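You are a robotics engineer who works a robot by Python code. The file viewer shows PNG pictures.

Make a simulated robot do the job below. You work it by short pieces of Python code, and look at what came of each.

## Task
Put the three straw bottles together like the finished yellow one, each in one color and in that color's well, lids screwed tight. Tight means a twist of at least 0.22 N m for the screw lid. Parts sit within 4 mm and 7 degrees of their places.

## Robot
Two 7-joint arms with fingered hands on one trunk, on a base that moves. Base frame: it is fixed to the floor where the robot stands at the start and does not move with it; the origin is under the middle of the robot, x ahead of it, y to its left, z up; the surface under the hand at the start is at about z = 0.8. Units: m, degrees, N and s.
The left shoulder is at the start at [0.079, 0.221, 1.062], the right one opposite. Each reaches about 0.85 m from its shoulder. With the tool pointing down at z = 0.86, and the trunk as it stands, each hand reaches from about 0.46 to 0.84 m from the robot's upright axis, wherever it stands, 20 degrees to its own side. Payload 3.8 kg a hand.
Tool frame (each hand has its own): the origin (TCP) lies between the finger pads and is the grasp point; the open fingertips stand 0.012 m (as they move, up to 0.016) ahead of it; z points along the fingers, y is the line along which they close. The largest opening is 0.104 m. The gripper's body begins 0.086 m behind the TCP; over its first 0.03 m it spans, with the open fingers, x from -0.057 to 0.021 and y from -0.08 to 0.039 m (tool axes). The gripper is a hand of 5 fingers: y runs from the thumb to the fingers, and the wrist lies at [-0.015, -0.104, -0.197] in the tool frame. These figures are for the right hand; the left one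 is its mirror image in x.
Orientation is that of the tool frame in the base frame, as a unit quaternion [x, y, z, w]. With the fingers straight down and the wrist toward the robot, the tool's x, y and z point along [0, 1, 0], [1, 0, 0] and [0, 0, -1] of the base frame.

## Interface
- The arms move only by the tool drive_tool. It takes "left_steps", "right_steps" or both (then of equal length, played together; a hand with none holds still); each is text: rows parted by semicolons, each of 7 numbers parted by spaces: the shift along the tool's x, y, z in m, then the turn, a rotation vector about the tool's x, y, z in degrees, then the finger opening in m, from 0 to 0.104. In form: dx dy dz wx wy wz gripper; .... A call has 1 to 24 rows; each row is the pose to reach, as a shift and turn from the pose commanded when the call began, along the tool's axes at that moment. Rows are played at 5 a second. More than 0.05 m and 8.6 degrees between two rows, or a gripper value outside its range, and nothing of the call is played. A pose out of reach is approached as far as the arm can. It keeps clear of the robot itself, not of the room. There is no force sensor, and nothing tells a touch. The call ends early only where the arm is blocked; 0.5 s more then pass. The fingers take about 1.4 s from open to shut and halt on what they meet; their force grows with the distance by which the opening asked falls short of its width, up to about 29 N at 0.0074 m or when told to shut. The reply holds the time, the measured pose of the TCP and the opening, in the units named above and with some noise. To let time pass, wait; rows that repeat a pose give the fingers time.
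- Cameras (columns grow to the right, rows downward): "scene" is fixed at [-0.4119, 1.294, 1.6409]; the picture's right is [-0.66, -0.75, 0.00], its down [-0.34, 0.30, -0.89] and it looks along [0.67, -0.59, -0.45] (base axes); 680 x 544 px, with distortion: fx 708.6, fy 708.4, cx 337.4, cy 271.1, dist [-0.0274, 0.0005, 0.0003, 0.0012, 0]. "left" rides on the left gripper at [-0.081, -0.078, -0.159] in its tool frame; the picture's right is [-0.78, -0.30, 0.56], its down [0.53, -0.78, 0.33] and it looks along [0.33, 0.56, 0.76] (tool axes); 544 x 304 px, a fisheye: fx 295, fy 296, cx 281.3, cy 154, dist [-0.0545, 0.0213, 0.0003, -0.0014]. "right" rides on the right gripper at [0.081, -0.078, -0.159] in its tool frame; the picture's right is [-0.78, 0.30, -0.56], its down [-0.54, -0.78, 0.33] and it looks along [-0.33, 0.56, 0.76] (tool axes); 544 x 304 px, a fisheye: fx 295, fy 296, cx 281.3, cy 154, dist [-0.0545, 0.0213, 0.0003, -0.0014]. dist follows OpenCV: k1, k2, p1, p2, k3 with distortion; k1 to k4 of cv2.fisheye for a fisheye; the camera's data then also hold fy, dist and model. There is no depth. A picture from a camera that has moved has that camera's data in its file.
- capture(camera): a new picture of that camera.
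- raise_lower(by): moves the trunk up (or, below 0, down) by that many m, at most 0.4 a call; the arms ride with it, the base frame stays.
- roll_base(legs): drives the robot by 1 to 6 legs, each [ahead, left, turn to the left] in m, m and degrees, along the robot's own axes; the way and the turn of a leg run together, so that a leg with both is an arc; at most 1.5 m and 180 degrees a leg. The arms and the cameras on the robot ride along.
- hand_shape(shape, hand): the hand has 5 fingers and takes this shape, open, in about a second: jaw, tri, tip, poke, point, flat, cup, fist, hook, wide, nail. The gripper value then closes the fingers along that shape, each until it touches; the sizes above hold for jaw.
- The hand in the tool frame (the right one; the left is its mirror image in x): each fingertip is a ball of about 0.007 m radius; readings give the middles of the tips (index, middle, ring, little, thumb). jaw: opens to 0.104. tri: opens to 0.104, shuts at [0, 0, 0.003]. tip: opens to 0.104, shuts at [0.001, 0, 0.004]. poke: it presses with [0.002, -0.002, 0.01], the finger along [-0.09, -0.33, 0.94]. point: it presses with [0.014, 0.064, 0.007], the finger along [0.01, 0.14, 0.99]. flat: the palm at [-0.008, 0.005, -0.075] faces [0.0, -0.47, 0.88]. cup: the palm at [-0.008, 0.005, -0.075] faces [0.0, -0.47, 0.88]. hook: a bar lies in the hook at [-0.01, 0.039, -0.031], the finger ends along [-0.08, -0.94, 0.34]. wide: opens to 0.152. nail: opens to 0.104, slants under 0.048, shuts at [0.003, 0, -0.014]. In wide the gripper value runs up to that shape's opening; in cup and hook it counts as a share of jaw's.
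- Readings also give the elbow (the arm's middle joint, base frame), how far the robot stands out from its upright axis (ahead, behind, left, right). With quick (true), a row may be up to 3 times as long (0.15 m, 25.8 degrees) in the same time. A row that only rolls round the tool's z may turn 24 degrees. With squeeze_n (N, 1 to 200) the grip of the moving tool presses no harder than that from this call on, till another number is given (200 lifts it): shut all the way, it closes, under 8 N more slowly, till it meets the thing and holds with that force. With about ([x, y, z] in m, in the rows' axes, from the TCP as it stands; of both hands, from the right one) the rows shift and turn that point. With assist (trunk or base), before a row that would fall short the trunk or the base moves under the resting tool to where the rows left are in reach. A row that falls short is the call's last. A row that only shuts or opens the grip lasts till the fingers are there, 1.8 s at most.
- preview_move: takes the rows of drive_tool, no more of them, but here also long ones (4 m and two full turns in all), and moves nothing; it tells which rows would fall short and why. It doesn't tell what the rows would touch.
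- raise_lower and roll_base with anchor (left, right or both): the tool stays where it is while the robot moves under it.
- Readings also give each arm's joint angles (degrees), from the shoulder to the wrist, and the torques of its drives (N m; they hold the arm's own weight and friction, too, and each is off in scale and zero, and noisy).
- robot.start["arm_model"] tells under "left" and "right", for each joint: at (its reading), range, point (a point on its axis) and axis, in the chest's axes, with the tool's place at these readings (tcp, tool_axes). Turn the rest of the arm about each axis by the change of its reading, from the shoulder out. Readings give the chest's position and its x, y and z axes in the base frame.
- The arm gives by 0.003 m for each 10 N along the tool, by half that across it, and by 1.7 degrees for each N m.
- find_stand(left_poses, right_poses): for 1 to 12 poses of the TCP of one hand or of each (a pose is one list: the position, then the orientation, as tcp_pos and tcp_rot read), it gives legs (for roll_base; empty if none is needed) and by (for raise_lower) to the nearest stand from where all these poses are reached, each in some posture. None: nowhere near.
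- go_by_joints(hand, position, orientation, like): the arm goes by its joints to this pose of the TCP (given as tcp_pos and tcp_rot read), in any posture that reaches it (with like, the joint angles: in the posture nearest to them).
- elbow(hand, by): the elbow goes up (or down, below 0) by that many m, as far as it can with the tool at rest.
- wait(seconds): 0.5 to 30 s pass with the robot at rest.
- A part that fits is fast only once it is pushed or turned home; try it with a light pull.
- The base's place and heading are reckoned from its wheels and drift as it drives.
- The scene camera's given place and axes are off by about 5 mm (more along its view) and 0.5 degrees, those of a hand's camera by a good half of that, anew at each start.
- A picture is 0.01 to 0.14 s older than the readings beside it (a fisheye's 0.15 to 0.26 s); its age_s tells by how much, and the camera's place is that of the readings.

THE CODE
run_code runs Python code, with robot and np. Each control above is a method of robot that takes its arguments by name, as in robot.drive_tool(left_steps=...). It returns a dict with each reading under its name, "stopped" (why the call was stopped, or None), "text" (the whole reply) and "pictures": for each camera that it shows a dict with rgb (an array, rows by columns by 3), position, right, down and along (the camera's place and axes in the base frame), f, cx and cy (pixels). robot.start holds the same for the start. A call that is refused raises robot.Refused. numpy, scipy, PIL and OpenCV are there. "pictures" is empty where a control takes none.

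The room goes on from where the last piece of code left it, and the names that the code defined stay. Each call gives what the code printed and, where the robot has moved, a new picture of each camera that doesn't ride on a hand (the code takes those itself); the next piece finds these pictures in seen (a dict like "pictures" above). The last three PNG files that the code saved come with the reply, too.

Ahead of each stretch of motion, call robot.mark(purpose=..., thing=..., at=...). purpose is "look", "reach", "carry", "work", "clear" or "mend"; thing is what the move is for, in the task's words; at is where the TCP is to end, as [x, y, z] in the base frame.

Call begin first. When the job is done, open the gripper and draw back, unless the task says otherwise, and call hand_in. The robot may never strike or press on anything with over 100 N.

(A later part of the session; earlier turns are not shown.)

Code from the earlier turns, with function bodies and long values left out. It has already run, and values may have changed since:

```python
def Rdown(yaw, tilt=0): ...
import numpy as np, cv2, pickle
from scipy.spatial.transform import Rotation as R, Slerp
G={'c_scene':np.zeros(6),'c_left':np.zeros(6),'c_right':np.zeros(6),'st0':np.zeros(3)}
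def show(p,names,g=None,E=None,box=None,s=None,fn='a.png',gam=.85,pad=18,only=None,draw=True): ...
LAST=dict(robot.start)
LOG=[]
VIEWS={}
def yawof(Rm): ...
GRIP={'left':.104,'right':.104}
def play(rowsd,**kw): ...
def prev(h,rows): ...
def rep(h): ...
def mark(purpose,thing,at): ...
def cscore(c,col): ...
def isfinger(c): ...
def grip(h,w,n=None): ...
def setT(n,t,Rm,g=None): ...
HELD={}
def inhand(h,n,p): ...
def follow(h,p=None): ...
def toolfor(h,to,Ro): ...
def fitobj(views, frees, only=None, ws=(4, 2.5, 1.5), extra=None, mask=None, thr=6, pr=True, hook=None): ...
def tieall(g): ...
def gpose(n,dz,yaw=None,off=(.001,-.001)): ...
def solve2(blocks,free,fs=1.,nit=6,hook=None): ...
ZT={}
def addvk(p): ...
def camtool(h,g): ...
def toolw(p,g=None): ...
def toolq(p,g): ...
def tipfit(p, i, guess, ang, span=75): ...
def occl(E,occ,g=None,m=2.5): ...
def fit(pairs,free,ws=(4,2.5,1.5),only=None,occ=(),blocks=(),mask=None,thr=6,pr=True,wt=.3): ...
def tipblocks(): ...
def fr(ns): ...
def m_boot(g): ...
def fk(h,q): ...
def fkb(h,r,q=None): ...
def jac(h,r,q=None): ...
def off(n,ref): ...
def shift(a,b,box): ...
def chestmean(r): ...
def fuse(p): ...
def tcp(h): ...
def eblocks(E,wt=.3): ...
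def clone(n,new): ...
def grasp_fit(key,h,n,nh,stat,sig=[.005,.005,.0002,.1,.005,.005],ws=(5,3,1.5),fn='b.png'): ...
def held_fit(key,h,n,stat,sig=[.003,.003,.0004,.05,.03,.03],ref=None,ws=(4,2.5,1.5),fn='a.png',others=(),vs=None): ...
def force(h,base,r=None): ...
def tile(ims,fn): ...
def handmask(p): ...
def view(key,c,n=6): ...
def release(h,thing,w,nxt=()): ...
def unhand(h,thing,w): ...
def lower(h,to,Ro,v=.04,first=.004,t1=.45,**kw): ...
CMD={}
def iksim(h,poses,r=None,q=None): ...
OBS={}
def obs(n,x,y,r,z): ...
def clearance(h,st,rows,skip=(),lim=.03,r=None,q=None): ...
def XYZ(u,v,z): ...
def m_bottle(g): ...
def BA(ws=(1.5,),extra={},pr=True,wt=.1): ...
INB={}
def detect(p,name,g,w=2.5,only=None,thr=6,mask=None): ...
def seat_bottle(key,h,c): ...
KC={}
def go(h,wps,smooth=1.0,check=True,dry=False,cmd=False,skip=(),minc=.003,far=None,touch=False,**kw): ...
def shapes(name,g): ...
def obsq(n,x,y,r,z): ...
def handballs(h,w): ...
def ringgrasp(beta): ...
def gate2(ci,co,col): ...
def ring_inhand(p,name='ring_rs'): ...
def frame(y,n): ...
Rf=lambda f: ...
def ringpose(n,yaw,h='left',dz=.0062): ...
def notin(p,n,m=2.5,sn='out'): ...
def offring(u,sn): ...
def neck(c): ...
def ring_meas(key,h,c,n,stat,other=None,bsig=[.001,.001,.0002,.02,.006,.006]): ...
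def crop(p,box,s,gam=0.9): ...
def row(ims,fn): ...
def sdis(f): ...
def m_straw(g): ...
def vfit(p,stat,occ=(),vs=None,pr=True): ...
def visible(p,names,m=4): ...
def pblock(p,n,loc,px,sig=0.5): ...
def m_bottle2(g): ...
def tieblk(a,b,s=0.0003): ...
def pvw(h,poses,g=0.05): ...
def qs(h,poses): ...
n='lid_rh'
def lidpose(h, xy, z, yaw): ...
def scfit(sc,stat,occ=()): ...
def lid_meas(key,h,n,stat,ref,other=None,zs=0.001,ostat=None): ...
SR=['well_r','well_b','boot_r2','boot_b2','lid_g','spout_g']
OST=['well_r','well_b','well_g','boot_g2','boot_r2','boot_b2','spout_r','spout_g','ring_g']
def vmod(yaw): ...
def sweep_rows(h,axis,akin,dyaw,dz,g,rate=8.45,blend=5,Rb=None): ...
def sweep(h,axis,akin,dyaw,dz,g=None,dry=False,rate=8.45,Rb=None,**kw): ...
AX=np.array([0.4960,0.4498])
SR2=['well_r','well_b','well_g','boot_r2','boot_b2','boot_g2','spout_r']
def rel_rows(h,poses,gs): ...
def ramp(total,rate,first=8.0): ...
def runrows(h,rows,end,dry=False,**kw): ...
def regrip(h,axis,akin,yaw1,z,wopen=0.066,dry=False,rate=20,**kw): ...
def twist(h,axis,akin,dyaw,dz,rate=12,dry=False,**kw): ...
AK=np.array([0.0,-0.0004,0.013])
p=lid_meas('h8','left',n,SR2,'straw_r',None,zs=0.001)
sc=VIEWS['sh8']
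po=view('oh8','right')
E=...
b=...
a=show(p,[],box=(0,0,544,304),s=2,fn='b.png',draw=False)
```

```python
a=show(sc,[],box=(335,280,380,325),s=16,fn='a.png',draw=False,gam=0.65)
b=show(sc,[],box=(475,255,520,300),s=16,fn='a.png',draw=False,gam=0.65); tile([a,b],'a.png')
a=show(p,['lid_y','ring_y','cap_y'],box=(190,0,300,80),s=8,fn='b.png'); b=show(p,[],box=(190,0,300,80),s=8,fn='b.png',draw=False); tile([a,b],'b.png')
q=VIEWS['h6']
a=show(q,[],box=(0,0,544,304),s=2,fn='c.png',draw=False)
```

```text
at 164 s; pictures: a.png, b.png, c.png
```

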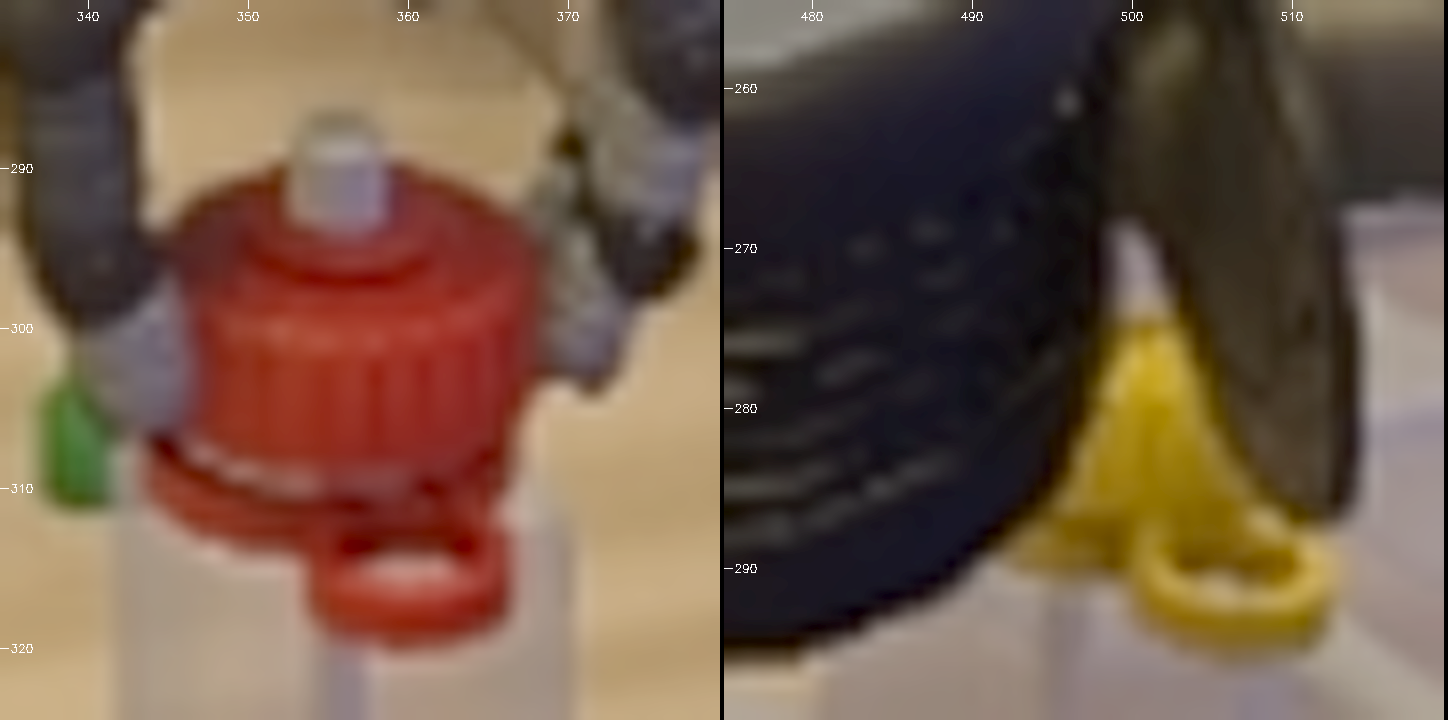

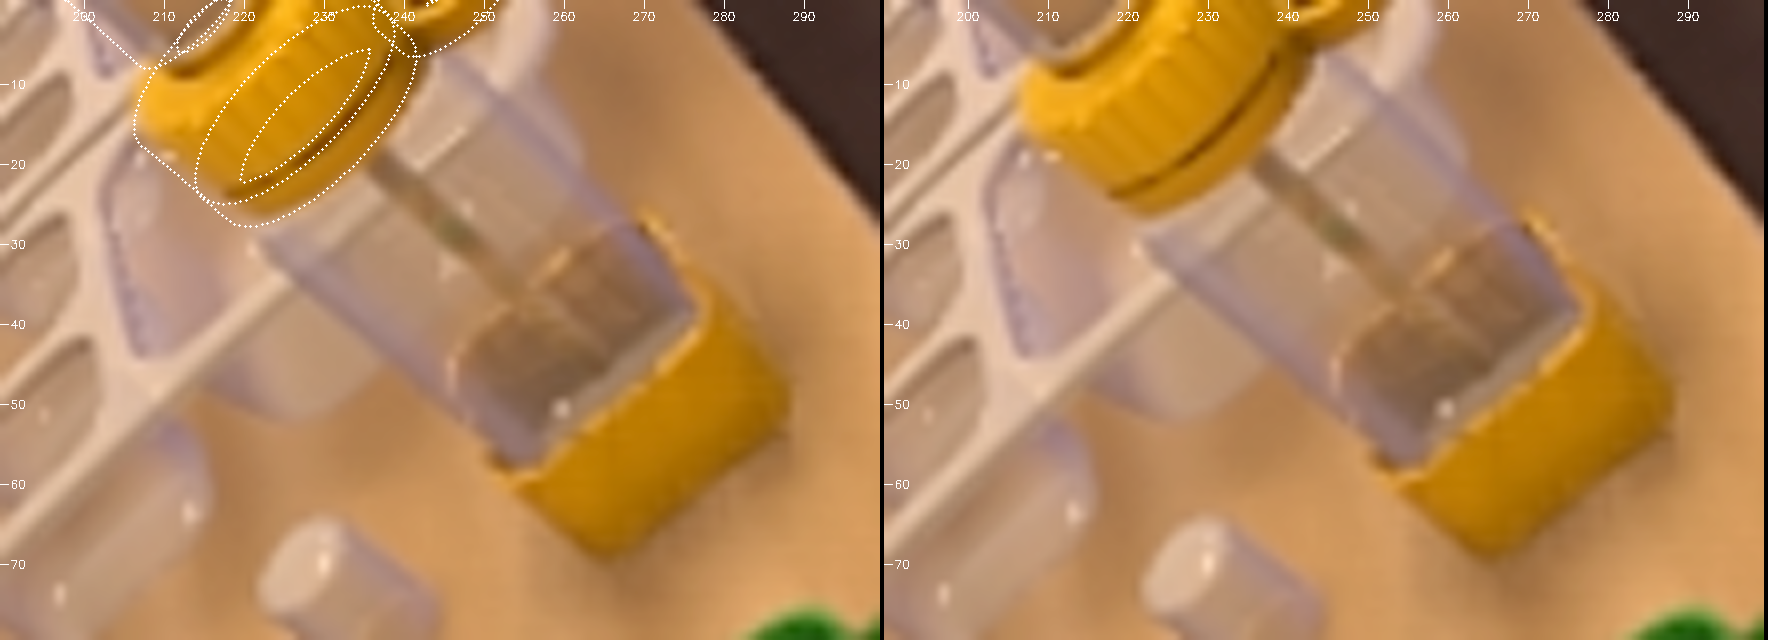

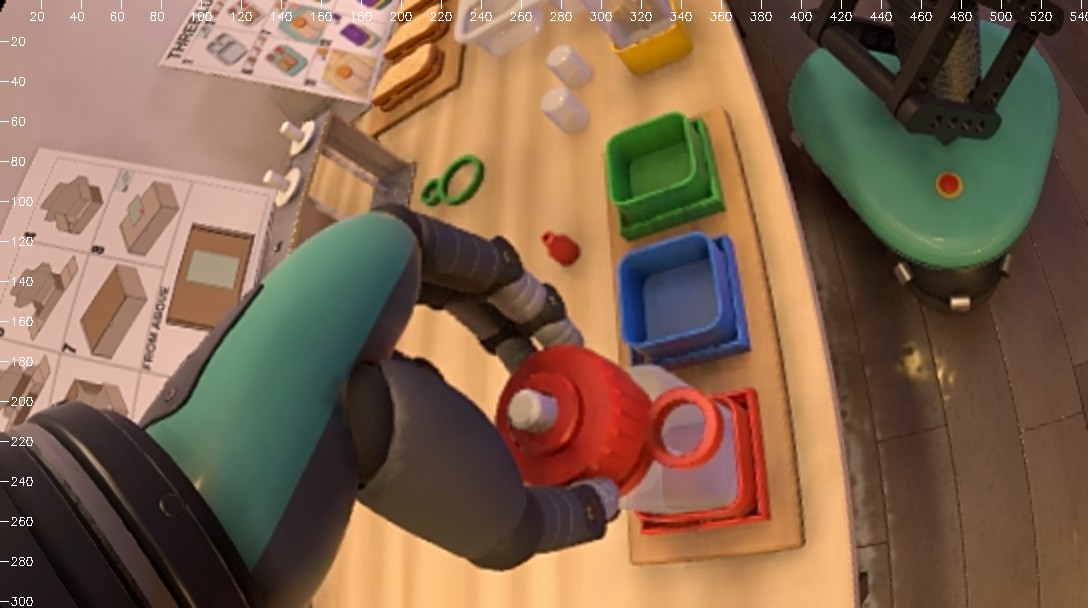

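```python
ims=[show(VIEWS[k],[],box=(243,183,298,230),s=8,fn='a.png',draw=False,gam=0.7) for k in ['h4','h5','h6','h7']]
tile(ims,'a.png')
ims=[show(VIEWS[k],[],box=(243,183,298,230),s=8,fn='b.png',draw=False,gam=0.7) for k in ['h8']]+[show(VIEWS['s'+k],[],box=(338,282,375,323),s=10,fn='b.png',draw=False,gam=0.7) for k in ['h5','h6','h8']]
tile(ims,'b.png')
```

```text
at 164 s; pictures: a.png, b.png
```

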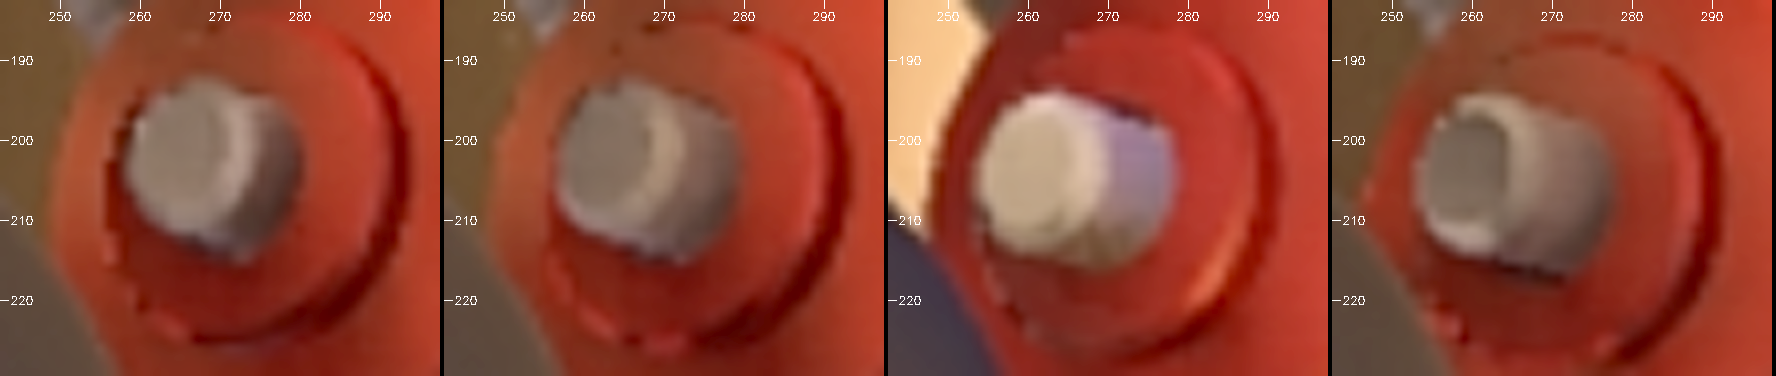

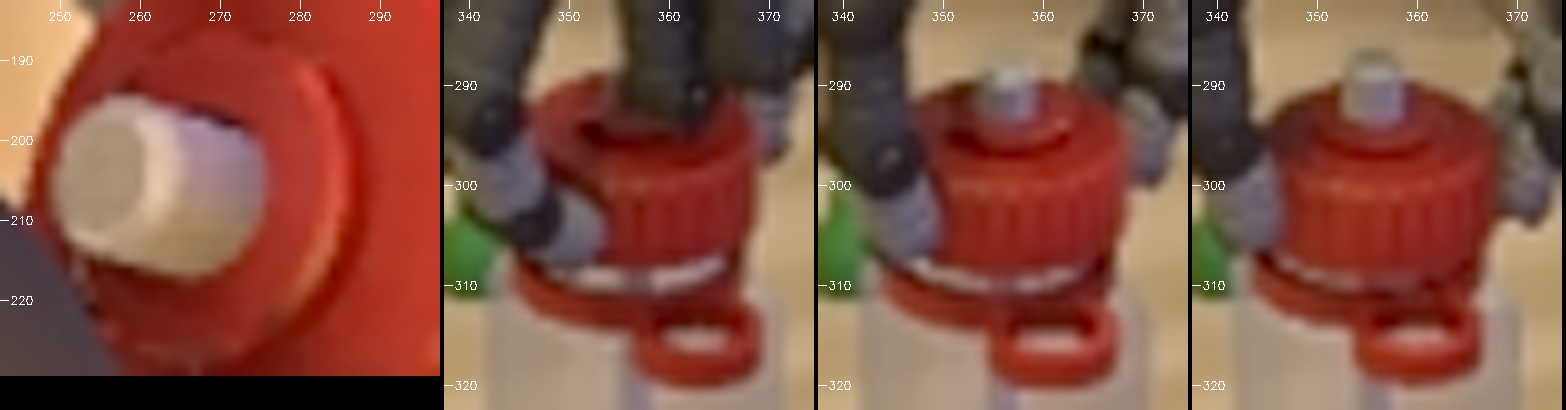

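```python
AK=np.array([0.0008,-0.0004,0.013])
regrip('left',AX,AK,95,0.9458,squeeze_n=13)
b95=dict(LAST)
twist('left',AX,AK,-205,-0.0022)
p=lid_meas('h9','left',n,['well_r','well_b','well_g','boot_b2','boot_g2','spout_r'],'straw_r',None,zs=0.001)
```

```text
left t=170.2 tcp [0.4952 0.4499 0.9458] yaw 95.05 tilt [-0.07  0.21] grip 0.0403 q [65.0, 61.8, -54.5, 94.5, 41.7, -115.6, 111.9] tq [12.6, 4.33, 6.87, 1.68, -0.67, -0.25, 0.01]
   actual-cmd mm [-1.6 -0.4  0. ] deg [0.21 0.07 0.05] stopped None tips [[-0.0085, 0.0261, 0.0044], [0.009, 0.0256, 0.0025], [0.0253, -0.0065, -0.0603], [0.0363, -0.008, -0.0652], [-0.0003, -0.0292, 0.0032]]
left t=174.5 tcp [0.4948 0.4506 0.9424] yaw -110.15 tilt [-0.12  0.19] grip 0.0396 q [76.6, 52.5, -53.9, 43.5, 100.1, -113.6, -115.4] tq [14.69, 3.29, 4.2, 1.95, 0.35, -0.56, 0.01]
   actual-cmd mm [-0.3  0.9 -1.2] deg [ 0.19  0.12 -0.15] stopped None tips [[-0.0085, 0.0261, 0.0044], [0.009, 0.0256, 0.0025], [0.0246, -0.0054, -0.0662], [0.037, -0.0057, -0.0704], [-0.0003, -0.0292, 0.0032]]
med res 0.585 n 365
v_h9 [ 1.5 -0.6  0.4] [0.01 0.07 0.02] sd [0.4 0.4 0.4] [0.05 0.05 0.06]
med res 0.351 n 59
lid_rh [0.497  0.4504 0.9309] [179.65  -0.65   0.46] moved [-2.1  0.8 -0.4] sd [0.75 0.68 0.76] [0.   1.07 1.51]
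in hand lid_rh [ 0.0004 -0.0007  0.012 ] yaw -70.26 axis [ 0.08 -0.87]
off [  0.2   0.1 -16.1] z 0.9309
at 174 s; pictures: scene, a.png
```

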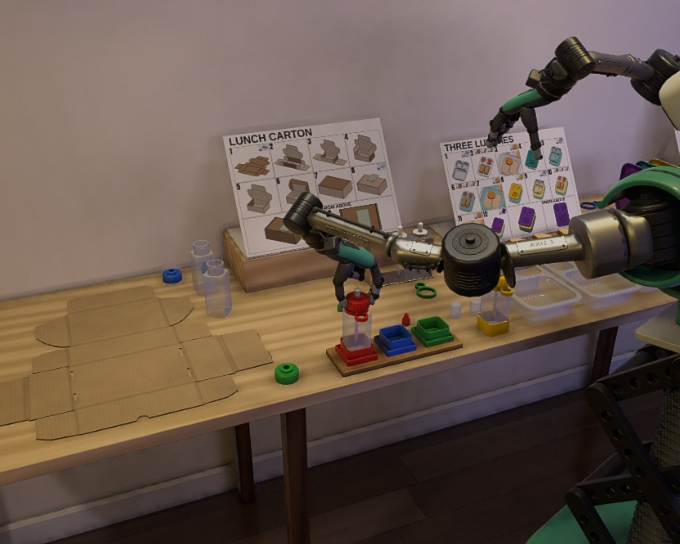

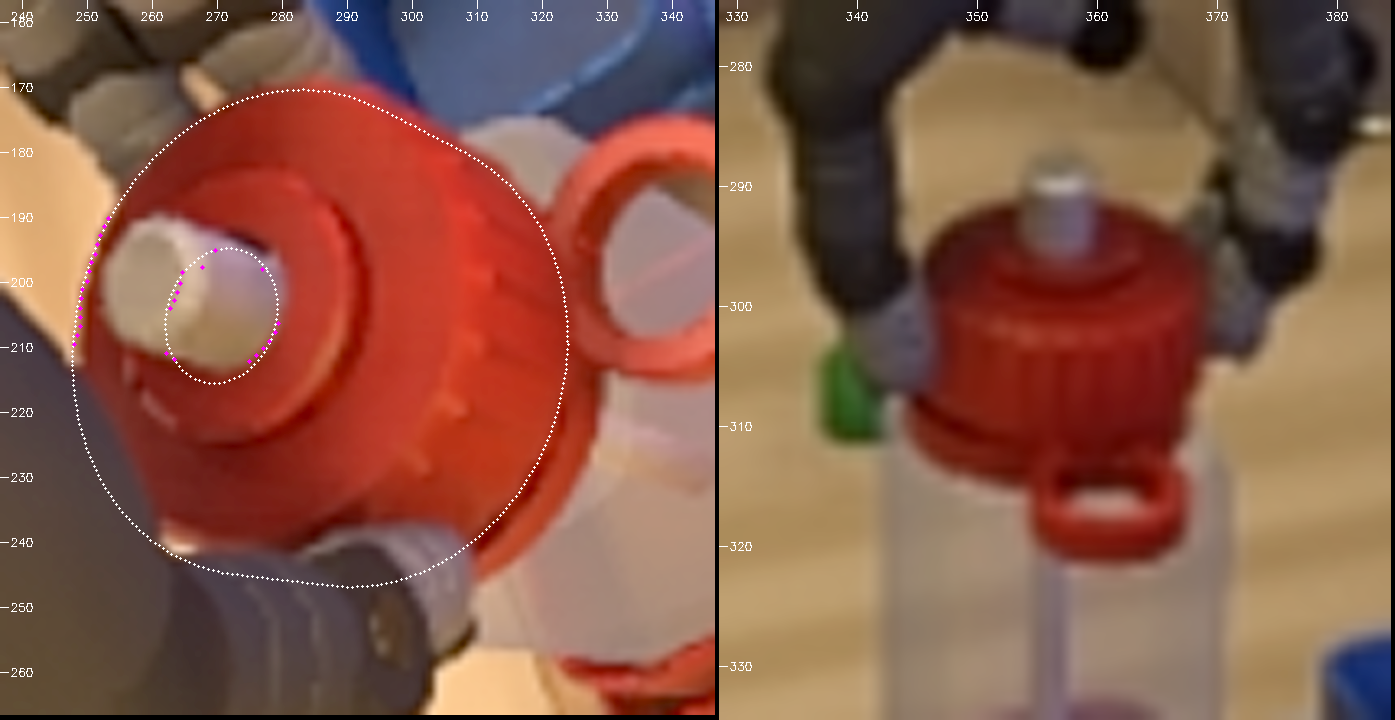

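```python
regrip('left',AX,AK,90,0.9443)
b0=dict(LAST); TOT=588
def wrench(h,r):
    # absolute twist needs a gravity model: fit it from free readings
    pass
def step(h,dy,rate=10):
    global TOT
    twist(h,AX,AK,-dy,-dy*0.0031/360,rate=rate); TOT+=dy
    p,Rm=tcp(h); lag=np.degrees(R.from_matrix(Rm@KC[h][1].T).as_rotvec())[2]
    print('TOT',TOT,'lag %.2f'%lag, 'read yaw lag %.2f'%(yawof(R.from_quat(LAST[h+'_tcp_rot']).as_matrix())-yawof(KC[h][1])))
    return lag
step('left',60)
p=view('h10','left'); sc=view('sh10','scene')
a=show(p,[],box=(235,160,345,260),s=7,fn='a.png',draw=False,gam=0.7); b=show(sc,[],box=(330,275,386,335),s=12,fn='a.png',draw=False); tile([a,b],'a.png')
```

```text
left t=180.2 tcp [0.4961 0.4502 0.944 ] yaw 89.99 tilt [-0.07 -0.05] grip 0.04 q [63.7, 63.6, -54.1, 96.6, 41.6, -112.3, 108.3] tq [12.36, 4.42, 7.06, 1.48, -0.69, -0.24, 0.01]
   actual-cmd mm [-0.7  0.  -0.3] deg [-0.05  0.07 -0.01] stopped None tips [[-0.0085, 0.0261, 0.0044], [0.0088, 0.0262, 0.0039], [0.0252, -0.0072, -0.0599], [0.035, -0.0079, -0.0668], [-0.0003, -0.0292, 0.0032]]
left t=182.0 tcp [0.4962 0.4497 0.944 ] yaw 29.89 tilt [-0.31  0.23] grip 0.0395 q [55.0, 86.2, -52.3, 110.0, 54.7, -66.8, 60.2] tq [8.96, 7.0, 8.13, 0.65, -0.55, 0.55, -0.03]
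   actual-cmd mm [-0.5  0.4  0.2] deg [ 0.23  0.31 -0.11] stopped None tips [[-0.0085, 0.0261, 0.0044], [0.0088, 0.0262, 0.0039], [0.0253, -0.0039, -0.0663], [0.037, -0.0053, -0.0703], [-0.0008, -0.0289, 0.0029]]
TOT 648 lag -0.11 read yaw lag -0.16
at 182 s; pictures: scene, a.png
```

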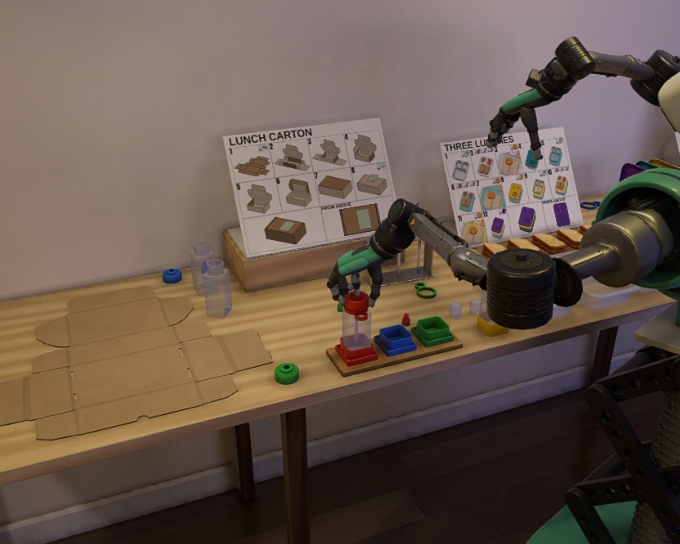

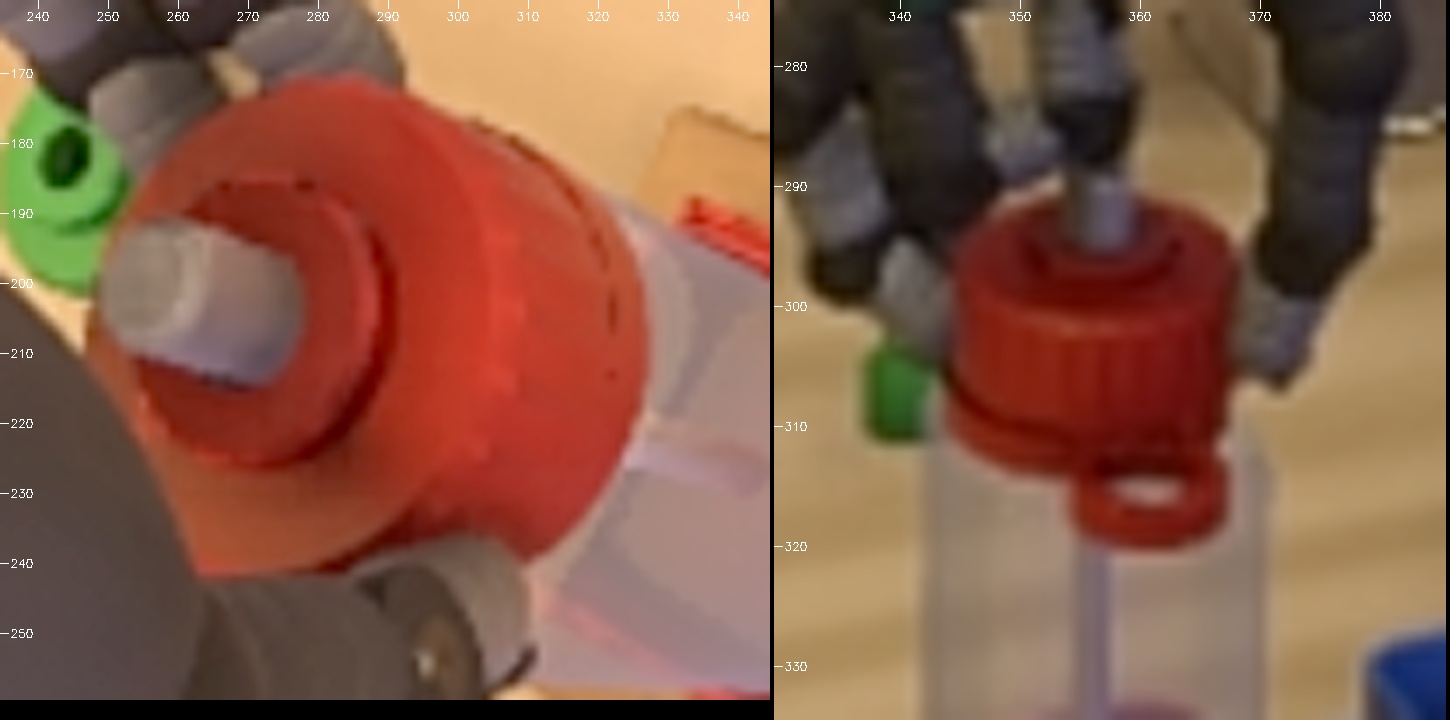

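```python
def gfeat(h,r,j):
    p,Rq,ax,pt=fkb(h,r); gv=np.array([0,0,-9.81])
    V=[Rq[:,0]*0.05,Rq[:,1]*0.05,Rq[:,2]*0.05]+[pt[k]-pt[j] for k in range(j+1,7)]+[ax[k]*0.03 for k in range(j+1,7)]
    return np.r_[[ax[j]@np.cross(v,gv) for v in V],1.0]
GM={}
def gfit(h,logs):
    GM[h]=[]
    for j in range(7):
        A=np.array([gfeat(h,r,j) for r in logs]); y=np.array([r[h+'_joint torques'][j] for r in logs]); w=np.ones(len(y))
        for it in range(20):
            c=np.linalg.solve((A*w[:,None]).T@A+1e-4*np.eye(A.shape[1]),(A*w[:,None]).T@y); e=y-A@c; s=1.48*np.median(abs(e)); w=1/(1+(e/(1.5*s))**2)
        GM[h].append((c,s))
    print([round(s,3) for c,s in GM[h]])
def wrench(h,r=None,pr=True):
    r=r or LAST; d=np.array([r[h+'_joint torques'][j]-gfeat(h,r,j)@GM[h][j][0] for j in range(7)]); s=np.array([x[1] for x in GM[h]])
    J=jac(h,r); A=J.T/s[:,None]; pri=np.diag([1/10]*3+[1/0.25,1/0.25,1/1.0])
    C=np.linalg.inv(A.T@A+pri@pri); w=-C@A.T@(d/s)
    if pr: print('F',w[:3].round(1),'M',w[3:].round(2),'sdMz %.2f'%np.sqrt(C[5,5]),'d',d.round(2))
    return w
seenq=set(); logs=[]
for r in LOG:
    k=tuple(r['left_joint angles'])
    if k not in seenq: seenq.add(k); logs.append(r)
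print(len(logs)); gfit('left',logs)
for r in logs[-16:]:
    print('t',r['clock'],end=' '); wrench('left',r)
```

```text
71
[np.float64(0.334), np.float64(0.354), np.float64(0.132), np.float64(0.204), np.float64(0.058), np.float64(0.066), np.float64(0.026)]
t 130.9 F [-0.1  0.   0.3] M [-0.03 -0.04 -0.03] sdMz 0.08 d [-0.09 -0.11 -0.17 -0.03 -0.01 -0.07  0.  ]
t 133.4 F [-1.6 -0.   0.5] M [-0.02 -0.18 -0.02] sdMz 0.09 d [-0.29 -0.61 -0.04 -0.22 -0.03  0.03 -0.01]
t 135.3 F [-0.5  0.1  6.8] M [-0.01  0.22 -0.02] sdMz 0.09 d [-2.78 -0.83 -2.85  0.1   0.27 -0.32  0.  ]
t 137.0 F [0.3 0.3 0.7] M [-0.11  0.27 -0.1 ] sdMz 0.09 d [-0.05  0.3  -0.18  0.21 -0.09  0.09  0.06]
t 140.0 F [ 0.9 -0.1 -0.4] M [0.04 0.17 0.12] sdMz 0.11 d [ 0.32  0.51 -0.05  0.29 -0.    0.04 -0.02]
t 141.4 F [ 0.9 -0.4 -0.1] M [0.09 0.26 0.11] sdMz 0.11 d [-0.54  0.47  0.16  0.23 -0.05  0.06  0.04]
t 146.3 F [-0.2  0.1 -0.2] M [-0.02 -0.06  0.03] sdMz 0.11 d [ 0.14 -0.13  0.    0.02 -0.    0.   -0.06]
t 148.5 F [ 1.7 -0.1  0.1] M [0.14 0.34 0.18] sdMz 0.11 d [-0.57  0.58  0.11  0.36  0.1   0.06  0.02]
t 149.9 F [-0.   0.2  6.2] M [-0.02 -0.09  0.01] sdMz 0.11 d [-2.76 -1.05 -2.13 -0.53  0.7   0.04 -0.12]
t 154.9 F [0.3 0.6 3.4] M [ 0.05  0.26 -0.07] sdMz 0.11 d [-2.15 -0.32 -0.63  0.04 -0.15  0.27 -0.12]
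t 160.2 F [ 0.2 -0.1  0.4] M [-0.01  0.1   0.03] sdMz 0.11 d [-0.36  0.07 -0.06  0.05 -0.01  0.06  0.02]
t 164.5 F [-1.  -0.5 -0.7] M [ 0.12 -0.09  0.09] sdMz 0.09 d [ 0.44 -0.43  0.34 -0.15  0.1   0.02 -0.08]
t 170.2 F [ 0.5 -0.2 -0. ] M [0.   0.12 0.06] sdMz 0.11 d [-0.16  0.24  0.07  0.11 -0.04  0.02  0.01]
t 174.5 F [ 0.6 -0.8 -0.2] M [ 0.06 -0.1   0.07] sdMz 0.09 d [ 0.02  0.21 -0.13 -0.35 -0.12 -0.27  0.01]
t 180.2 F [ 0.  -0.2 -0.2] M [ 0.02  0.01 -0.01] sdMz 0.11 d [-0.08  0.07  0.13 -0.04 -0.04 -0.02  0.01]
t 182.0 F [ 0.5  0.2 -0.5] M [0.03 0.13 0.1 ] sdMz 0.09 d [ 0.12  0.21  0.26  0.28  0.    0.15 -0.03]
at 182 s; pictures: none, as the robot has not moved
```

```python
for i in range(3):
    lag=step('left',40); w=wrench('left')
    if lag>0.35 or w[5]>0.25: break
p=view('h11','left'); sc=view('sh11','scene')
a=show(p,[],box=(235,160,345,260),s=7,fn='a.png',draw=False,gam=0.7); b=show(sc,[],box=(330,275,386,335),s=12,fn='a.png',draw=False); tile([a,b],'a.png')
```

```text
left t=184.0 tcp [0.4962 0.4488 0.9435] yaw -10.02 tilt [-0.05  0.1 ] grip 0.0392 q [53.0, 90.6, -51.9, 101.3, 88.5, -47.7, 1.2] tq [9.09, 7.63, 8.56, 0.15, 0.05, 0.93, 0.02]
   actual-cmd mm [-0.1 -0.2  0. ] deg [ 0.1   0.05 -0.02] stopped None tips [[-0.0085, 0.0261, 0.0044], [0.0088, 0.0262, 0.0039], [0.0253, -0.0039, -0.0663], [0.037, -0.0053, -0.0703], [0.0004, -0.0281, 0.003]]
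TOT 688 lag -0.02 read yaw lag 0.02
F [-0.1  0.3 -1.3] M [ 0.   -0.04  0.01] sdMz 0.09 d [ 0.76 -0.06  0.55  0.13  0.08  0.12  0.02]
left t=185.4 tcp [0.4948 0.4482 0.9439] yaw -50.00 tilt [0.11 0.18] grip 0.0392 q [61.0, 80.6, -54.2, 81.9, 114.5, -67.2, -56.7] tq [10.7, 6.21, 7.93, 1.4, 0.86, 0.25, -0.05]
   actual-cmd mm [-0.8 -0.8  0.8] deg [ 0.18 -0.11 -0.  ] stopped None tips [[-0.0085, 0.0261, 0.0044], [0.0093, 0.0259, 0.0034], [0.0253, -0.0039, -0.0663], [0.037, -0.0053, -0.0703], [-0.0022, -0.0295, 0.0032]]
TOT 728 lag -0.00 read yaw lag -0.01
F [ 0.7  1.3 -1.5] M [-0.02 -0.02  0.15] sdMz 0.11 d [ 0.71 -0.46  0.4   0.74  0.38 -0.22 -0.05]
left t=186.8 tcp [0.4948 0.4488 0.9435] yaw -89.22 tilt [-0.12 -0.05] grip 0.0385 q [70.7, 62.3, -52.8, 56.9, 109.6, -99.7, -94.3] tq [13.7, 3.99, 5.73, 2.12, 0.48, -0.09, -0.52]
   actual-cmd mm [-0.4 -0.6  0.7] deg [-0.05  0.12  0.78] stopped None tips [[-0.0088, 0.0248, 0.004], [0.0099, 0.025, 0.0037], [0.0253, -0.0039, -0.0663], [0.037, -0.0053, -0.0703], [-0.0072, -0.0282, 0.0033]]
TOT 768 lag 0.78 read yaw lag 0.92
F [-1.7 -1.1 -0.1] M [-0.01 -0.1   0.63] sdMz 0.11 d [ 0.66 -0.53  0.04  0.25 -0.11 -0.07 -0.52]
at 187 s; pictures: scene, a.png
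```

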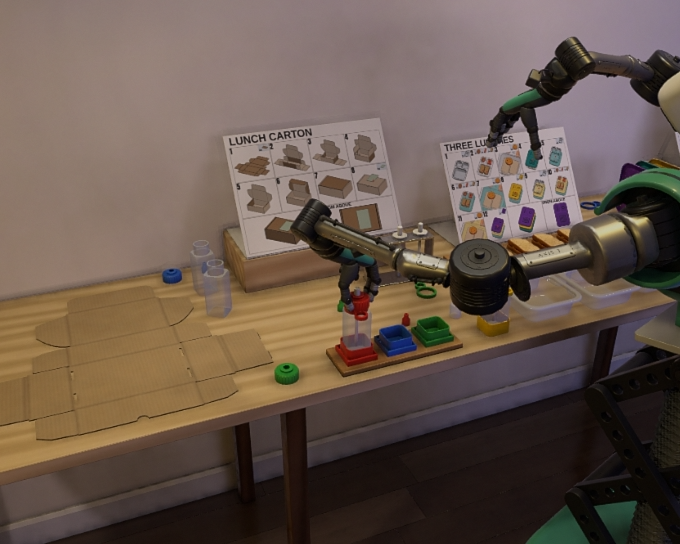

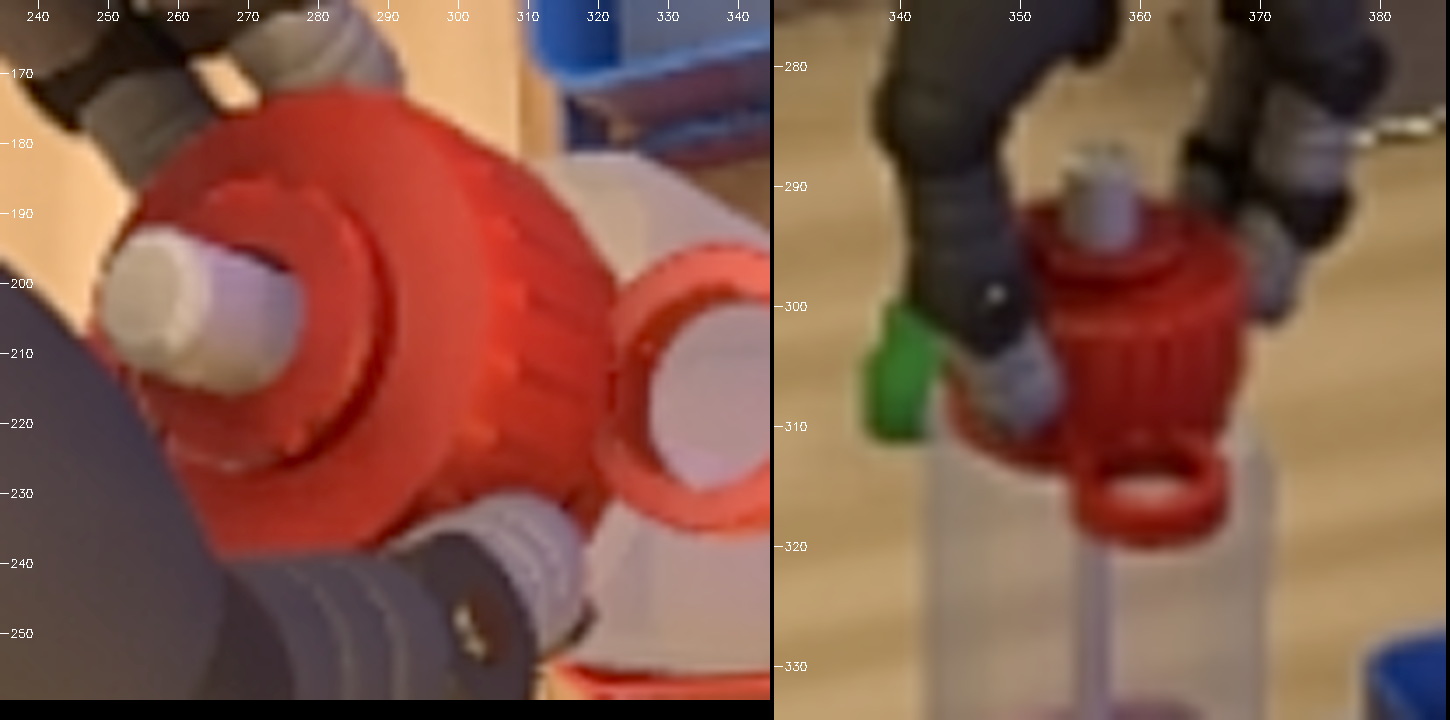

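```python
unhand('left','red lid',0.064); HELD.pop('left',None)
rep('left'); wrench('left'); print(LAST['left_fingertips'])
p=view('h12','left'); sc=view('sh12','scene'); po=view('oh12','right'); po.pop('hm',None)
clone('lid_rh','lid_r2'); G['lid_r2'][:]=[0.4968,0.4502,0.930,0,0,0]
G['boot_r3']=G['boot_r2'].copy(); G['bottle_r2']=G['bottle_r'].copy(); G['bottle_r2'][3]=np.radians(-21); G['boot_r3'][3]=np.radians(-21)
vfit(po,['well_r','well_b','well_g','boot_g2','boot_b2','spout_r','spout_g','ring_g'],vs=(0,[0.001,0.001,0.001,0.003,0.003,0.003]))
vfit(p,['well_r','well_b','well_g','boot_b2','boot_g2','spout_r','ring_g'],occ=['lid_r2','bottle_r2'],vs=(0,[0.0008,0.0008,0.0005,0.0015,0.0015,0.0015]))
G['ring_r4'][:]=[0.4968,0.4502,0.9205,np.radians(152),0,0]
N3=['boot_r3','bottle_r2','ring_r4']
bl=[tieblk('ring_r4','lid_r2',0.0004),tieblk('boot_r3','bottle_r2',0.0003),((lambda g:(g['boot_r3'][3:4]-g['bottle_r2'][3:4])/0.005),['boot_r3','bottle_r2'],0)]
E=fit([(q,['lid_r2']) for q in (p,sc,po)],{'lid_r2':(None,[0.002,0.002,0.002,0,0.005,0.005])},ws=(3,2,1.2),only={'lid':['out']},wt=0.1)
E+=fit([(q,N3) for q in (p,sc,po)],{'boot_r3':(None,[0.0007,0.0007,0,0.1,0,0]),'bottle_r2':(None,[0.0007,0.0007,0,0.1,0.005,0.005]),'ring_r4':(None,[0.002,0.002,0.001,0.1,0.01,0.01])},ws=(3,2,1.2),occ=['lid_r2'],blocks=bl,only={'boot':['out'],'bottle':['out'],'ring':['lout','lin']},wt=0.1)
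a=show(p,N3+['lid_r2','well_r'],E=[e for e in E if e[0] is p],box=(240,155,400,280),s=6,fn='a.png')
b=show(sc,N3+['lid_r2'],E=[e for e in E if e[0] is sc],box=(325,280,390,372),s=8,fn='a.png'); tile([a,b],'a.png')
```

```text
left t=188.5 tcp [0.4949 0.4485 0.9432] yaw -90.08 tilt [-0.2   0.09] grip 0.0639 q [71.0, 61.9, -53.0, 56.5, 109.3, -100.3, -95.0] tq [13.0, 4.66, 5.99, 1.96, 0.69, -0.06, 0.02]
F [ 0.5  0.  -0.7] M [ 0.03  0.08 -0.06] sdMz 0.11 d [-0.11  0.22  0.34  0.08  0.1  -0.03  0.02]
[[-0.009, 0.039, 0.0039], [0.0095, 0.0389, 0.0042], [0.0241, -0.0082, -0.0567], [0.036, -0.0085, -0.0622], [-0.0005, -0.0402, 0.0024]]
med res 0.182 n 552
v_oh12 [-0.2 -0.2  0.3] [-0.01 -0.05  0.04] sd [0.8 0.8 0.8] [0.09 0.08 0.09]
med res 0.180 n 656
v_h12 [-0.3  1.5  0.1] [ 0.02 -0.02 -0.  ] sd [0.4 0.4 0.4] [0.06 0.06 0.07]
med res 0.249 n 133
lid_r2 [0.4966 0.4515 0.93  ] [ 0.   -0.01 -0.03] moved [-0.2  1.3  0. ] sd [0.29 0.38 0.55] [0.   0.28 0.28]
med res 0.202 n 293
boot_r3 [0.4968 0.4512 0.8124] [-21.77   0.     0.  ] moved [0.2 0.3 0. ] sd [0.36 0.38 0.  ] [1.2 0.  0. ]
bottle_r2 [0.4968 0.4513 0.8151] [-21.79  -0.03   0.14] moved [0.2 0.6 0. ] sd [0.34 0.37 0.  ] [1.18 0.23 0.22]
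ring_r4 [0.4974 0.451  0.9215] [151.18   0.06   0.17] moved [0.6 0.8 1. ] sd [0.26 0.35 0.45] [0.67 0.52 0.52]
at 188 s; pictures: scene, a.png
```

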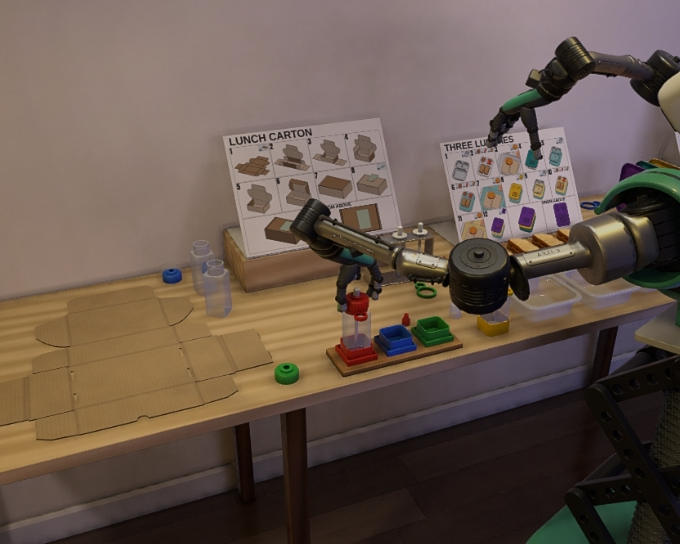

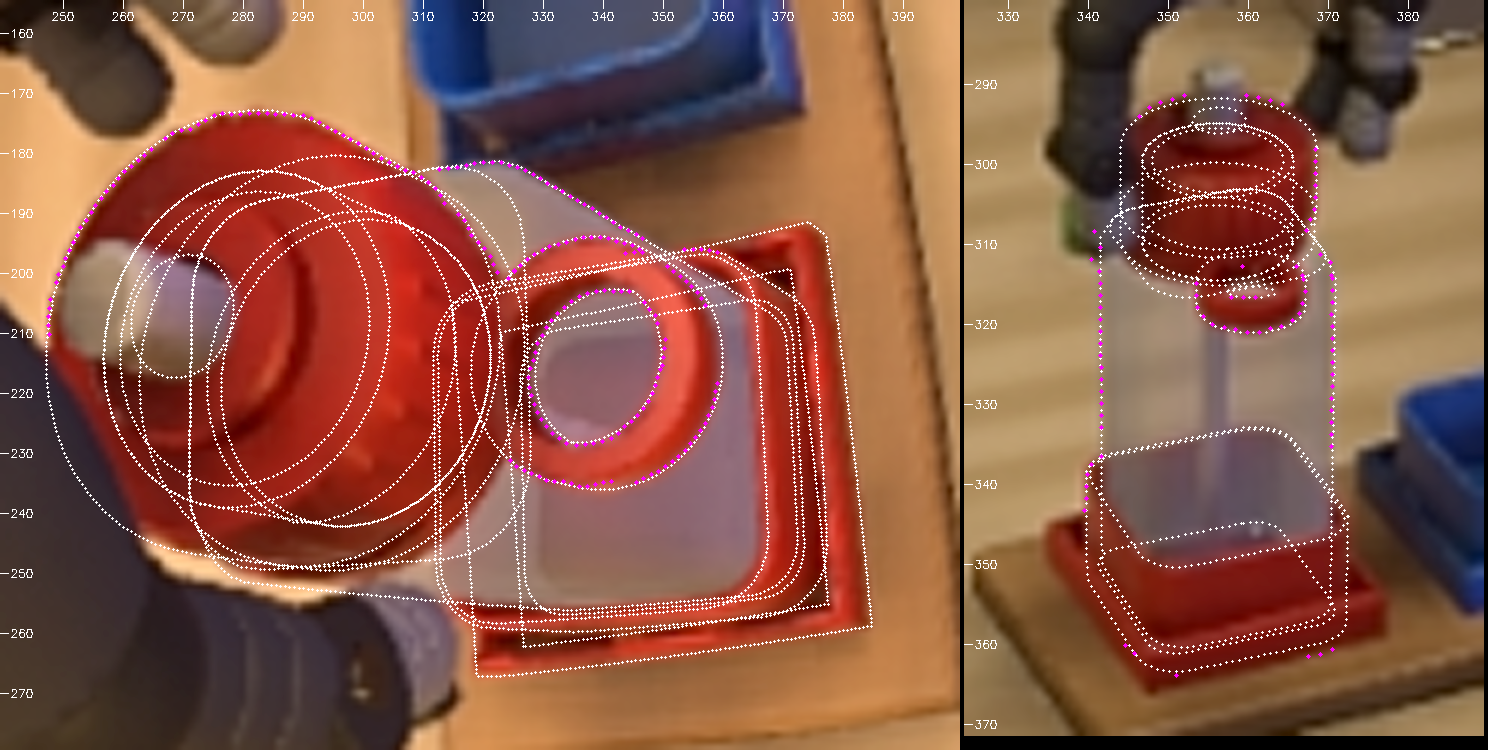

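```python
ax=np.r_[G['lid_r2'][:2],0]
def axp(y,z): return ax+[0,0,z]
mark('work','red ring',axp(0,0.930))
for k in ['bottle_r','bottle_r_neck']: print(OBS[k])
go('left',[(axp(0,0.931),Rdown(-76),0.068,0.05,35),(axp(0,0.9298),Rdown(-62),0.068,0.05,35),(axp(0,0.9298),Rdown(-49.3),0.068,0.05,18)],skip=('bottle_r','stub_r'),touch=True)
wrench('left'); print(LAST['left_fingertips'])
p=view('h13','left'); sc=view('sh13','scene')
vfit(p,['well_r','well_b','well_g','boot_b2','boot_g2','spout_r','spout_g','lid_r2'],occ=['bottle_r2'],vs=(0,[0.0008,0.0008,0.0005,0.0015,0.0015,0.0015]))
G['ring_r4'][3]=np.radians(157)
E=fit([(q,['ring_r4']) for q in (p,sc)],{'ring_r4':(None,[0.001,0.001,0.0005,0.15,0.01,0.01])},ws=(4,3,2,1.2),occ=['lid_r2'],blocks=[tieblk('ring_r4','lid_r2',0.0005)],only={'ring':['lout','lin']},wt=0.1)
a=show(p,['ring_r4','lid_r2'],E=[e for e in E if e[0] is p],box=(220,155,400,304),s=5,fn='a.png')
b=show(sc,['ring_r4'],E=[e for e in E if e[0] is sc],box=(325,280,390,372),s=8,fn='a.png'); tile([a,b],'a.png')
```

```text
(np.float64(0.49648939754750954), np.float64(0.45075793035788164), 0.025, 0.92)
(np.float64(0.49648939754750954), np.float64(0.45075793035788164), 0.019, 0.944)
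   clear: {} elbow end [0.113 0.504 1.14 ] q [ 59.  80. -53.  80. 115. -66. -58.] ikerr 0.0000
left t=190.9 tcp [0.4961 0.4505 0.9297] yaw -49.14 tilt [ 0.02 -0.18] grip 0.0674 q [55.6, 79.5, -49.9, 80.8, 113.9, -66.1, -57.2] tq [9.63, 7.72, 7.55, 1.0, 0.62, 0.48, -0.01]
   actual-aim uvz mm [-0.1 -1.1 -0.1] deg [-0.17 -0.07  0.16] | actual-cmd [-1.  -0.7  0.4] [-0.13  0.16  0.09] elbow [0.112, 0.5064, 1.1402]
F [0.6 0.3 0. ] M [ 0.06  0.15 -0.03] sdMz 0.12 d [-0.4   0.11  0.07  0.2   0.13  0.02 -0.01]
[[-0.0095, 0.0415, 0.0035], [0.0094, 0.0408, 0.0044], [0.0248, -0.0078, -0.0551], [0.036, -0.0085, -0.0622], [-0.0001, -0.0419, 0.0018]]
med res 0.191 n 786
v_h13 [-0.1  0.3 -0.4] [-0.02 -0.05 -0.12] sd [0.4 0.3 0.3] [0.07 0.07 0.06]
med res 0.189 n 134
ring_r4 [0.4972 0.4512 0.9218] [162.3    0.2    0.17] moved [-0.2  0.2  0.3] sd [0.25 0.43 0.41] [0.76 0.53 0.49]
at 191 s; pictures: scene, a.png
```

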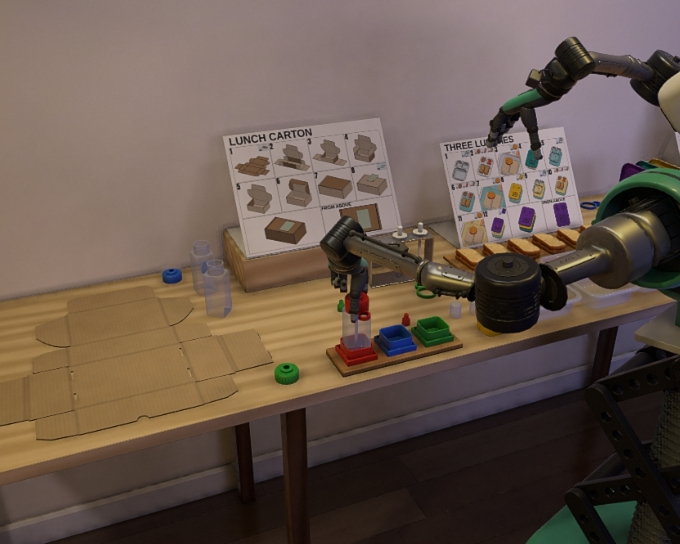

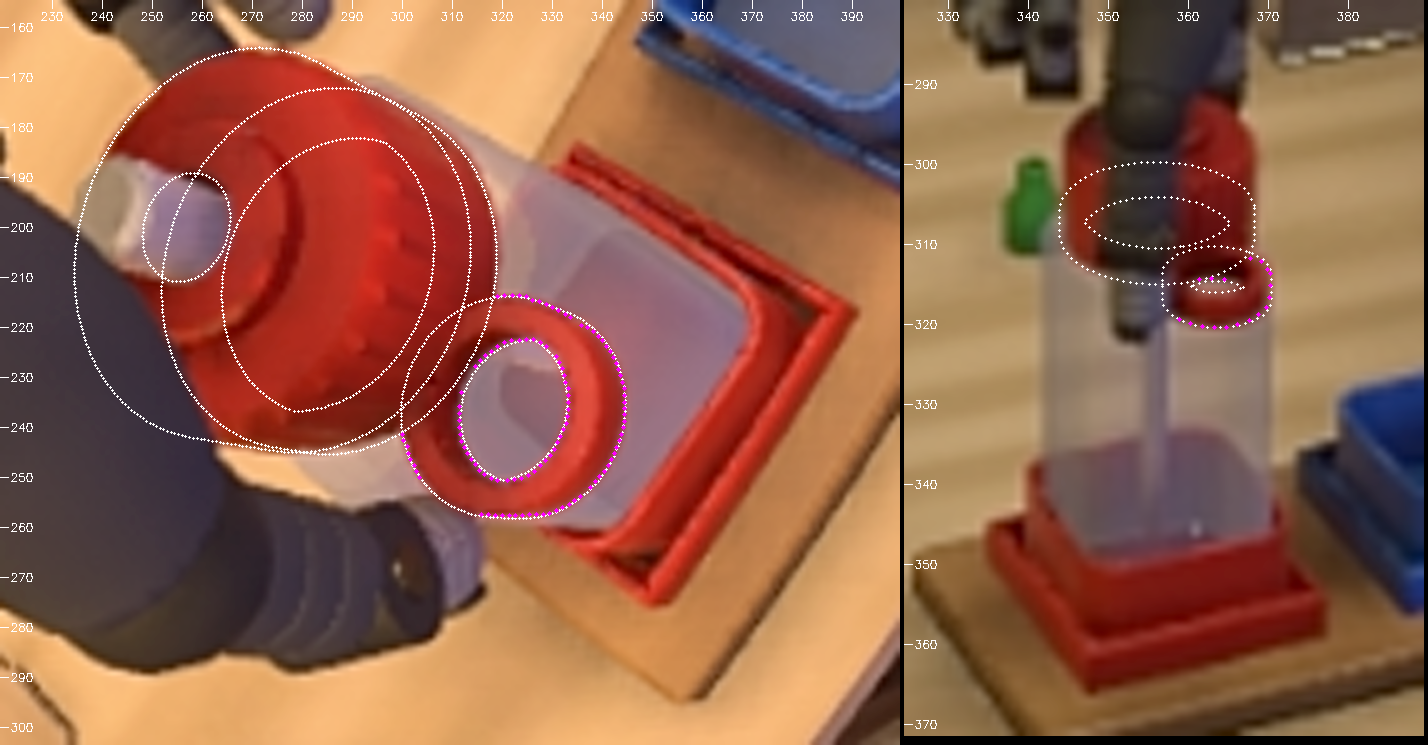

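```python
for k in ['bottle_r_neck']: OBS.pop(k)
obs('bottle_r_lid',ax[0],ax[1],0.0246,0.955); obs('stub_r',ax[0],ax[1],0.006,0.970)
lp=ax[:2]+0.035*np.array([np.cos(G['ring_r4'][3]),np.sin(G['ring_r4'][3])]); obs('bottle_r_loop',lp[0],lp[1],0.0135,0.929)
S=G['spout_r'][:3].copy()
p0,R0=tcp('left')
mark('reach','red spout',S+[0,0,0.013])
wps=[(p0+[0,0,0.02],Rdown(-52),None,0.07),(p0+[0,0,0.068],Rdown(-45),None,0.14),(p0+[0.015,-0.08,0.06],Rdown(-15),0.05,0.2,41),(S+[0,0.01,0.11],Rdown(20),0.04,0.2,41),(S+[0,0,0.055],Rdown(30),0.036,0.12)]
go('left',wps,skip=('bottle_r','stub_r'))
p=view('i1','left')
show(p,['spout_r','cap_1','cap_2','boot_b2','boot_g2'],box=(0,0,544,304),s=2,fn='a.png');
```

```text
clear: {} elbow end [0.18  0.448 1.048] q [ 49.  56. -54. 110.  29. -84.  77.] ikerr 0.0002
left t=194.4 tcp [0.5257 0.2717 0.8543] yaw 29.89 tilt [-0.07 -0.21] grip 0.0377 q [55.0, 57.8, -61.8, 110.2, 31.5, -81.7, 80.0] tq [11.86, 3.42, 6.97, 2.4, -0.77, 0.11, 0.01]
   actual-aim uvz mm [-0.7 -0.  -1. ] deg [-0.22  0.   -0.11] | actual-cmd [-0.7 -0.  -1. ] [-0.22  0.   -0.11] elbow [0.1851, 0.4528, 1.0695]
at 194 s; pictures: scene, a.png
```

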